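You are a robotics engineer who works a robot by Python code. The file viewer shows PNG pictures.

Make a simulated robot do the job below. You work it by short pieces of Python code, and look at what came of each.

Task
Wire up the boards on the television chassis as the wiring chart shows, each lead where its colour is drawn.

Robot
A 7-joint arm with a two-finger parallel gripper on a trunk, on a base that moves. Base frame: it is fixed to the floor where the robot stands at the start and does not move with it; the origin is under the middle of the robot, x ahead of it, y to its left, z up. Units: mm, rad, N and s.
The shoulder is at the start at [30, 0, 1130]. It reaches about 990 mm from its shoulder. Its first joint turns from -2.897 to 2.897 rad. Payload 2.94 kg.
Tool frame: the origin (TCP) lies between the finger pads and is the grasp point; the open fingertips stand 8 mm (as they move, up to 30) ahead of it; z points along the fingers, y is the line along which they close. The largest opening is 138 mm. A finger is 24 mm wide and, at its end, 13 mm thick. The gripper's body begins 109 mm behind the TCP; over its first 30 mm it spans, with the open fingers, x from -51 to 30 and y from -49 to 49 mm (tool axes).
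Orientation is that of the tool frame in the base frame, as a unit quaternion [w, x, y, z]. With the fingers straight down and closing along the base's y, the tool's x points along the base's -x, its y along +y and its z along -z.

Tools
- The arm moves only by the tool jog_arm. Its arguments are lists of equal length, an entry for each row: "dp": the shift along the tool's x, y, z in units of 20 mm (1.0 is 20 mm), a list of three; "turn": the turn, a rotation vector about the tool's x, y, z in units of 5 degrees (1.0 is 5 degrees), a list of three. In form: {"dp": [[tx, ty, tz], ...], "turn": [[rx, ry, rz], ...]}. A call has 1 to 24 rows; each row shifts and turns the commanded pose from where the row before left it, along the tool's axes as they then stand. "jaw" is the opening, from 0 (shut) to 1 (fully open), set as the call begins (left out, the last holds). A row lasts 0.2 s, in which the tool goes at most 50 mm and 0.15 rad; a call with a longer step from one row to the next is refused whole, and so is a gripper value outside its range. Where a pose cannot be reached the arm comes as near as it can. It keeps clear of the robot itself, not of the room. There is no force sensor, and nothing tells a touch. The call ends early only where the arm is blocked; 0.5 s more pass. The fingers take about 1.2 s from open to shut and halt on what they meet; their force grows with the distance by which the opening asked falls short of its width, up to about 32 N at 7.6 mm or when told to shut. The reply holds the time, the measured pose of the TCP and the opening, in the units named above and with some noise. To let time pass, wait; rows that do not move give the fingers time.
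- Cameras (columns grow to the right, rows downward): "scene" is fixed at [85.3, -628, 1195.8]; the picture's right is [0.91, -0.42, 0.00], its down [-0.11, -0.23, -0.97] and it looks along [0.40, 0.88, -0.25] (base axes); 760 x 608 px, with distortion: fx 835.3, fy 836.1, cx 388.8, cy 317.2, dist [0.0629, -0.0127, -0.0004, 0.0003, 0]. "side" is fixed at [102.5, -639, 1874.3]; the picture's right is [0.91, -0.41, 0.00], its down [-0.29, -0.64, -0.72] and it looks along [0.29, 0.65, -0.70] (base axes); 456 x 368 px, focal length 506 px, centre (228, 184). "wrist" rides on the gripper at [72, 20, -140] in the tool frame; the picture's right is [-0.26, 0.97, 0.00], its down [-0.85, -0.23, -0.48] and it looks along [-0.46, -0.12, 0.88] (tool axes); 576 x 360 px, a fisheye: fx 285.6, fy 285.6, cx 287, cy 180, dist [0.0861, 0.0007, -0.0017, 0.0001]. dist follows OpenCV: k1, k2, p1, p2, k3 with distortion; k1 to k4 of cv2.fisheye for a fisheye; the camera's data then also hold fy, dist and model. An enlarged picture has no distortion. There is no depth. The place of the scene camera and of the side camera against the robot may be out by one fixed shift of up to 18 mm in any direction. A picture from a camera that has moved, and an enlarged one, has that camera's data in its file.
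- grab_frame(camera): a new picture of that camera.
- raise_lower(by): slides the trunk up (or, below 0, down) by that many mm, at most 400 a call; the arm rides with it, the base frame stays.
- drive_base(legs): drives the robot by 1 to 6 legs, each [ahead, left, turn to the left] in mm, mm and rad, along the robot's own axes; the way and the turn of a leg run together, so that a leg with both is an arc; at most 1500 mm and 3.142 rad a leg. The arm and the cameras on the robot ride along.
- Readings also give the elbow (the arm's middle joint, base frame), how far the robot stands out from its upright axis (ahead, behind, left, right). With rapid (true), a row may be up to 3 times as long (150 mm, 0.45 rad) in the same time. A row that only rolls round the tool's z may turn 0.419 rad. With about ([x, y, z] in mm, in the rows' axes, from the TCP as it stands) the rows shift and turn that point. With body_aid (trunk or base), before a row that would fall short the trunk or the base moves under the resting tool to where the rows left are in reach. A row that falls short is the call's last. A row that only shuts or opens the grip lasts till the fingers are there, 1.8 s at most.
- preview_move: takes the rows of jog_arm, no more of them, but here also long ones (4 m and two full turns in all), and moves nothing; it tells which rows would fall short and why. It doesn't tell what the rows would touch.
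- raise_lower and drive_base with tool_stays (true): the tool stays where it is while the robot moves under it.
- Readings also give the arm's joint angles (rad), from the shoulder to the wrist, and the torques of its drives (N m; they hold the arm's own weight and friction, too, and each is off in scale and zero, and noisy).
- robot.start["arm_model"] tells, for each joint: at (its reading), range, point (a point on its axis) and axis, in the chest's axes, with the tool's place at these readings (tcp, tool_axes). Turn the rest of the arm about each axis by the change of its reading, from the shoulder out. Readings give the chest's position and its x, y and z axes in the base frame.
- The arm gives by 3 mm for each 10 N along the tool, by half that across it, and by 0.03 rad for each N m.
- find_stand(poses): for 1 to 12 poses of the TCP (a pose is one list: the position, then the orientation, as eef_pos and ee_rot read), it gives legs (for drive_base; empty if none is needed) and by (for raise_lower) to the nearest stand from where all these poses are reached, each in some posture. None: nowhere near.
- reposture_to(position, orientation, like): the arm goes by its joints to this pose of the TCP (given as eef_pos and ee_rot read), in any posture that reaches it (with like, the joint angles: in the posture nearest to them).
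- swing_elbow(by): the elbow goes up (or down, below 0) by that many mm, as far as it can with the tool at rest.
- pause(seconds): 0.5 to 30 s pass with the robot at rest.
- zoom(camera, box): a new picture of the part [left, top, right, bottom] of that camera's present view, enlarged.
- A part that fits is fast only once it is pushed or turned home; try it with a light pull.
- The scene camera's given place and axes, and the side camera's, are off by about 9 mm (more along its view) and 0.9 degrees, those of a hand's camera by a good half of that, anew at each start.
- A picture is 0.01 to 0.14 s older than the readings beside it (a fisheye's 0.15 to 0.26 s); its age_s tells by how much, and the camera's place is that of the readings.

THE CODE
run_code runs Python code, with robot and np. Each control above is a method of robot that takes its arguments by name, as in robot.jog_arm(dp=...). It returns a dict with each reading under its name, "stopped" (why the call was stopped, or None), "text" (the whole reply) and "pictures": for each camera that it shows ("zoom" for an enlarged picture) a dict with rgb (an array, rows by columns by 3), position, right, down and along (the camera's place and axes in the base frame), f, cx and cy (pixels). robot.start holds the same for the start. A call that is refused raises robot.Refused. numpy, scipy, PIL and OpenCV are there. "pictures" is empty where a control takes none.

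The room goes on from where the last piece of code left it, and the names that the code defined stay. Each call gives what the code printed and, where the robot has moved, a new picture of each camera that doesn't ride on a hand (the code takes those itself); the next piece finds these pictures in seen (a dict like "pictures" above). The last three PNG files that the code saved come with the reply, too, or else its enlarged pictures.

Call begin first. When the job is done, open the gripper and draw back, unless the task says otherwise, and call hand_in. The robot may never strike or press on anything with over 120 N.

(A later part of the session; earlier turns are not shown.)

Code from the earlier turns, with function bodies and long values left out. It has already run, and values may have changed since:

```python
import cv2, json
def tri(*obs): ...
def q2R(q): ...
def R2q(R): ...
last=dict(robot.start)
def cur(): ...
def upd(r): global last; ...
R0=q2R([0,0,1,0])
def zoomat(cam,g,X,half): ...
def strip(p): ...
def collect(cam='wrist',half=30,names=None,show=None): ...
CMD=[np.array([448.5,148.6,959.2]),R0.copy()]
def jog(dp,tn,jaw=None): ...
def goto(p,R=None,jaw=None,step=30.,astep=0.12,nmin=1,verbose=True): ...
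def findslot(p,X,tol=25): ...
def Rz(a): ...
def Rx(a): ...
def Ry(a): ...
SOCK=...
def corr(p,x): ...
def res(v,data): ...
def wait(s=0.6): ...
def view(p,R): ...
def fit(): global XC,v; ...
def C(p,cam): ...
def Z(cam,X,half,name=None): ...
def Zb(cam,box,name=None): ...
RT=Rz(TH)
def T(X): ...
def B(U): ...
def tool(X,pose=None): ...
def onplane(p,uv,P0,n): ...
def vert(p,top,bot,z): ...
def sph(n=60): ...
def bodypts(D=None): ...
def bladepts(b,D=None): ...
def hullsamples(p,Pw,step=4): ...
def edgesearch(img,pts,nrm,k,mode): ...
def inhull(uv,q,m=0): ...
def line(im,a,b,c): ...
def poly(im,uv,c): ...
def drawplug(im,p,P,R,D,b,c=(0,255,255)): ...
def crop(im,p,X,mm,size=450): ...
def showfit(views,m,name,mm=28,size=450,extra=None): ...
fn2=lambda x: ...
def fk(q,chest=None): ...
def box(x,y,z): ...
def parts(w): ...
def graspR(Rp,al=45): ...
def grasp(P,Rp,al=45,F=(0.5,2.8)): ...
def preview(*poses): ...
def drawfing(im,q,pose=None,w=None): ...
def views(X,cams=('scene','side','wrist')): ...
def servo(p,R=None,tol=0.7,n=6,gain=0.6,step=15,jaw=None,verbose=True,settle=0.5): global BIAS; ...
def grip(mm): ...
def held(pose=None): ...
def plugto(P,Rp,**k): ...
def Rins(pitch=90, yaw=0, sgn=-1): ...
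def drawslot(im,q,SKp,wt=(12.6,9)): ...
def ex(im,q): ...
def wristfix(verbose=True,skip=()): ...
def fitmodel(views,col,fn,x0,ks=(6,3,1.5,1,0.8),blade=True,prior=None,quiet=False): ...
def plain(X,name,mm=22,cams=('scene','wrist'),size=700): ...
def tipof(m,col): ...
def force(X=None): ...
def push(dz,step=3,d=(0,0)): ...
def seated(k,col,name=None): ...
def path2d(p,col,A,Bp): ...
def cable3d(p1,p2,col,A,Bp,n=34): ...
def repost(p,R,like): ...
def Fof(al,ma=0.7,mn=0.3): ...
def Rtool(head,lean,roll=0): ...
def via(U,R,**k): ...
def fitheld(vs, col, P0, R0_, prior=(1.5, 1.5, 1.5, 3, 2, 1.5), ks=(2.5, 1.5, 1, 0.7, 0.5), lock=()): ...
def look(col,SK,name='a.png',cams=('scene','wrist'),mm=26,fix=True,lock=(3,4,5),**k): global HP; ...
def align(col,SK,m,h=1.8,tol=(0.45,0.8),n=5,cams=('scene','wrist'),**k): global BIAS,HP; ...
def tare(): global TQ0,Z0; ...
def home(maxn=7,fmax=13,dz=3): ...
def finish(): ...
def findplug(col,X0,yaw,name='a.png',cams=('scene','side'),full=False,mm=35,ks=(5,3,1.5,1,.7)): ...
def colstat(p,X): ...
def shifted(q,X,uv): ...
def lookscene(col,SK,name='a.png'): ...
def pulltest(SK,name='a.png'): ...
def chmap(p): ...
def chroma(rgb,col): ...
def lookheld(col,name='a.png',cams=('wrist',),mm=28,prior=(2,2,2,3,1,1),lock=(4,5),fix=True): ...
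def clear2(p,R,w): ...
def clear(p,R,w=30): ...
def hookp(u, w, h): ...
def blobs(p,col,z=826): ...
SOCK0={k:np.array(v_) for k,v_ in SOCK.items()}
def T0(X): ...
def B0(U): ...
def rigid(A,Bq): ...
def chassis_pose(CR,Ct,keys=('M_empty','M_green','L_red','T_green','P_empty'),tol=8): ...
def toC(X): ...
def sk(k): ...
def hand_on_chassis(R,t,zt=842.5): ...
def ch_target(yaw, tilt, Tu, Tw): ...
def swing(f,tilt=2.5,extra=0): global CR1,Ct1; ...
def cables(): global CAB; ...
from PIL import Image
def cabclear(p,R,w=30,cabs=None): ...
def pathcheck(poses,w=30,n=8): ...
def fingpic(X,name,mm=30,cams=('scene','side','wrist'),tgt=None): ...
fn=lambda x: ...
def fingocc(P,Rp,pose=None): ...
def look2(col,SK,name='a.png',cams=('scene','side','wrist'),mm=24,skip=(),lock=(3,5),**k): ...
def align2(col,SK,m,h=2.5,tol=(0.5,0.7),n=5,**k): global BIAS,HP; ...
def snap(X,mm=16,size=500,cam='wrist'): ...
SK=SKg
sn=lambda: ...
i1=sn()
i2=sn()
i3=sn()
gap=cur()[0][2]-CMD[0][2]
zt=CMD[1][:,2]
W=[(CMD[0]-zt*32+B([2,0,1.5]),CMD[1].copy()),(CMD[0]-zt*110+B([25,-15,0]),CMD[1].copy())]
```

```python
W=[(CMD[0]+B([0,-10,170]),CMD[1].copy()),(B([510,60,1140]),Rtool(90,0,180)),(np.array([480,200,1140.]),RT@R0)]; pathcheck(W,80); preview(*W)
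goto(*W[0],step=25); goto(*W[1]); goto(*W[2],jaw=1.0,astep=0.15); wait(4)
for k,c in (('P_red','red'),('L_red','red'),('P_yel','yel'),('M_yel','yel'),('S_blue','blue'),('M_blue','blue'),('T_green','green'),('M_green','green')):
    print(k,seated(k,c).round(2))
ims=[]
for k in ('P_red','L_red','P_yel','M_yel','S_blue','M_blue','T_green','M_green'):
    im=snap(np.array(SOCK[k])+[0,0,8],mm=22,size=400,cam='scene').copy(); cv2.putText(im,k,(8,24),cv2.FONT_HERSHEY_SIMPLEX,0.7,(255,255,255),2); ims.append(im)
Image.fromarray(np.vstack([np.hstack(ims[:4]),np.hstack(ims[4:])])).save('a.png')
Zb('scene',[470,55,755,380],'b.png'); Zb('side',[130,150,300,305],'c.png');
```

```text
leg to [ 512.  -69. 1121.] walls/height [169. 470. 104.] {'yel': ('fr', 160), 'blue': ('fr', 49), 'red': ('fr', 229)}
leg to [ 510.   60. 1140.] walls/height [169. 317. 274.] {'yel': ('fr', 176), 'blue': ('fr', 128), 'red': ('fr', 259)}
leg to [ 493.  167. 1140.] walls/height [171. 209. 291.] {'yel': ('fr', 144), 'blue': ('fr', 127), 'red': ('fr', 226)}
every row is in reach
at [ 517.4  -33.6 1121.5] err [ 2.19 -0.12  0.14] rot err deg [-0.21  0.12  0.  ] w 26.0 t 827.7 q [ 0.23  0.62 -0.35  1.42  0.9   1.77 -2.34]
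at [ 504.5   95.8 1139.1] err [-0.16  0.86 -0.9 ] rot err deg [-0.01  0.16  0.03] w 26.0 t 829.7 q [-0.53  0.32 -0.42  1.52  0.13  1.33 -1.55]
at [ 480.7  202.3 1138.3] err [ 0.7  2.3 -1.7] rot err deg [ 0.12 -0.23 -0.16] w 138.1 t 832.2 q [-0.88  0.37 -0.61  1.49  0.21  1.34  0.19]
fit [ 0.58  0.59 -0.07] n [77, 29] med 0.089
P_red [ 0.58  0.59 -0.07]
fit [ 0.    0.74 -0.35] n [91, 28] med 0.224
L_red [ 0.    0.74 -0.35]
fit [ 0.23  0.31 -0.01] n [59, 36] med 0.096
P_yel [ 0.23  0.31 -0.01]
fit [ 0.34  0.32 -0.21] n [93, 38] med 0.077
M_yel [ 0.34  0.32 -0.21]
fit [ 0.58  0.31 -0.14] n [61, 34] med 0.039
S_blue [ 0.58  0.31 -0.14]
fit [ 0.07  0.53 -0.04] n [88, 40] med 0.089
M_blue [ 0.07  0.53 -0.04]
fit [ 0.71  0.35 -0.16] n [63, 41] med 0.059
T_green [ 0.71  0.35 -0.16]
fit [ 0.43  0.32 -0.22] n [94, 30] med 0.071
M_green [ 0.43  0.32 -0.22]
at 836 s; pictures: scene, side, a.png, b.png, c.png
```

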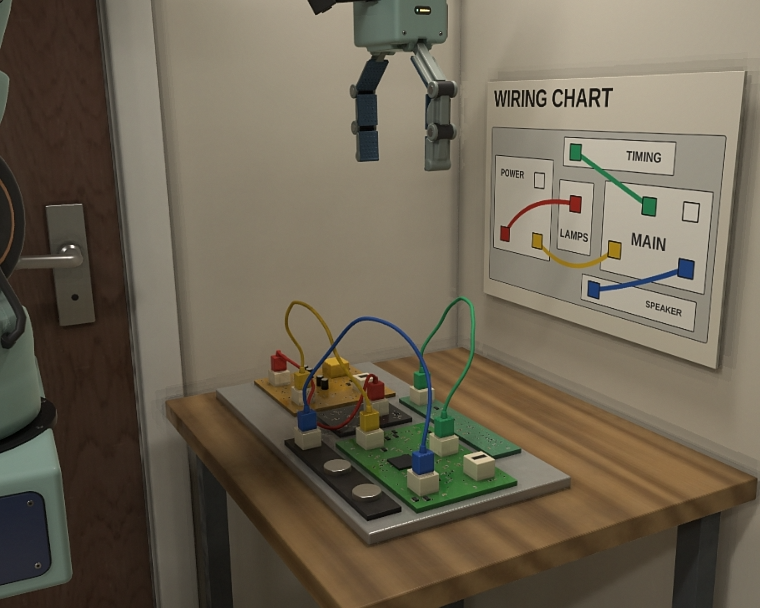

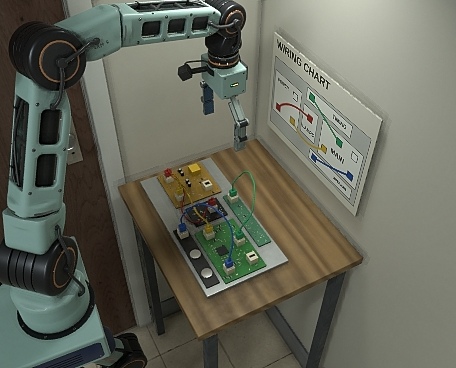

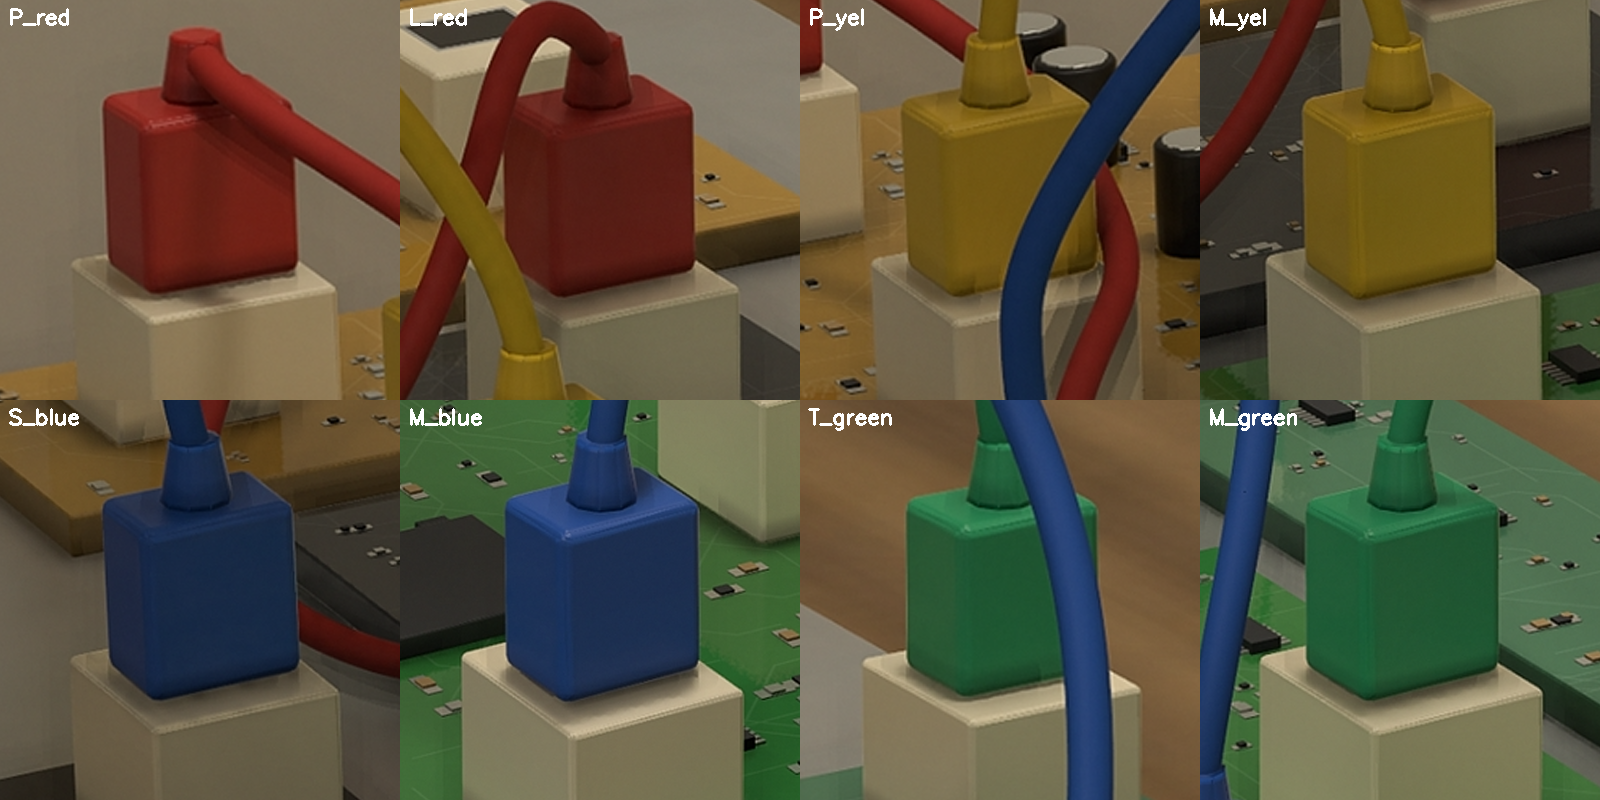

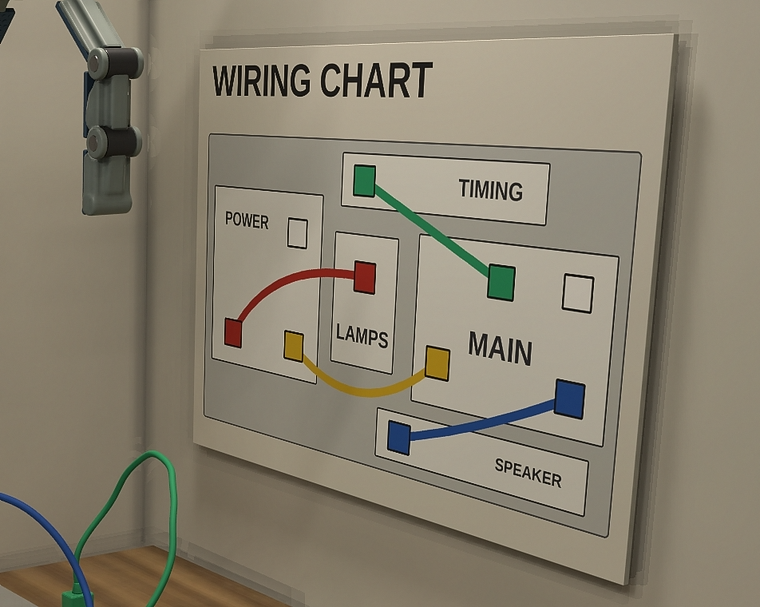

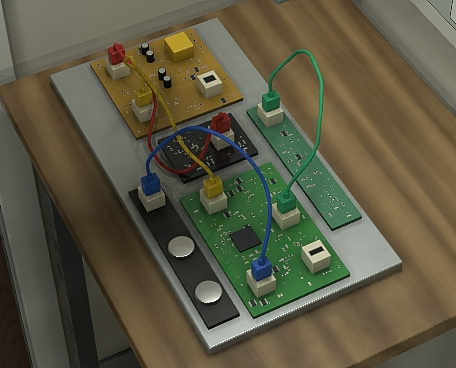

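```python
wait(10)
for k in ('M_empty','P_empty'):
    o=[]
    for cam in ('scene','side'):
        p=Z(cam,np.array(SOCK[k]),45 if cam=='scene' else 38); b=findslot(p,np.array(SOCK[k]),6)
        if b is not None: o.append((p,b[1]))
    if len(o)==2: print(k,'shift from start (u,w,z)',T(tri(*o)[0]-SOCK0[k]))
    else: print(k,'seen in',len(o))
print({k:round(float(seated(k,c)[2]),2) for k,c in (('P_red','red'),('L_red','red'),('P_yel','yel'),('M_yel','yel'),('S_blue','blue'),('M_blue','blue'),('T_green','green'),('M_green','green'))})
Zb('scene',[200,280,580,560],'a.png'); print(cur()[0],last['grip_width'])
```

```text
M_empty shift from start (u,w,z) [-1.85  0.87  0.03]
P_empty seen in 1
fit [ 0.59  0.6  -0.07] n [77, 30] med 0.083
fit [ 0.01  0.75 -0.36] n [91, 28] med 0.245
fit [0.22 0.29 0.01] n [59, 35] med 0.09
fit [ 0.35  0.32 -0.22] n [93, 38] med 0.072
fit [ 0.59  0.33 -0.15] n [60, 34] med 0.035
fit [ 0.08  0.53 -0.04] n [89, 41] med 0.102
fit [ 0.7   0.34 -0.15] n [63, 41] med 0.061
fit [ 0.43  0.31 -0.21] n [94, 30] med 0.071
{'P_red': -0.07, 'L_red': -0.36, 'P_yel': 0.01, 'M_yel': -0.22, 'S_blue': -0.15, 'M_blue': -0.04, 'T_green': -0.15, 'M_green': -0.21}
[ 480.8  202.2 1138.2] 138.1
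at 846 s; pictures: scene, side, a.png
```

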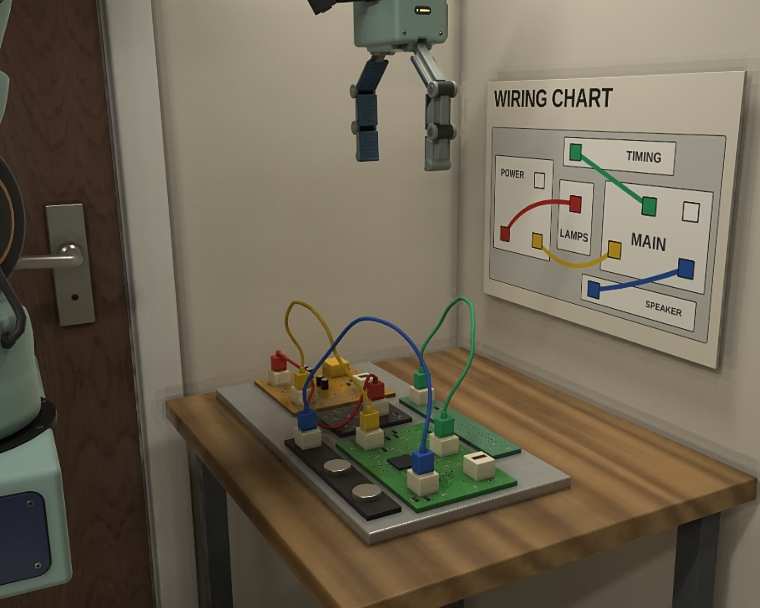

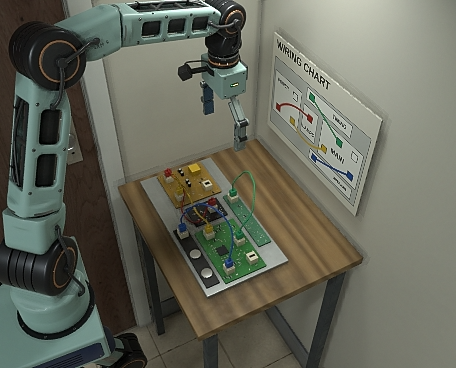

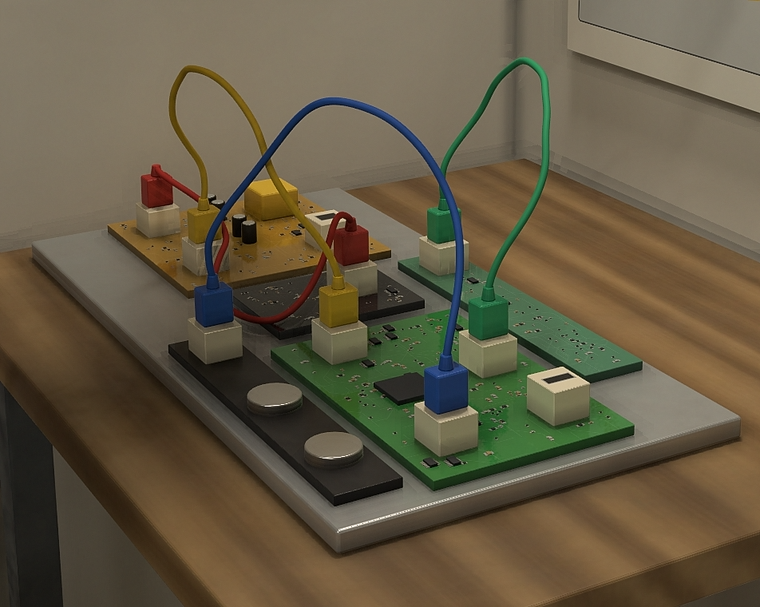

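Request:
hand_in()

```text
Handed in.
```

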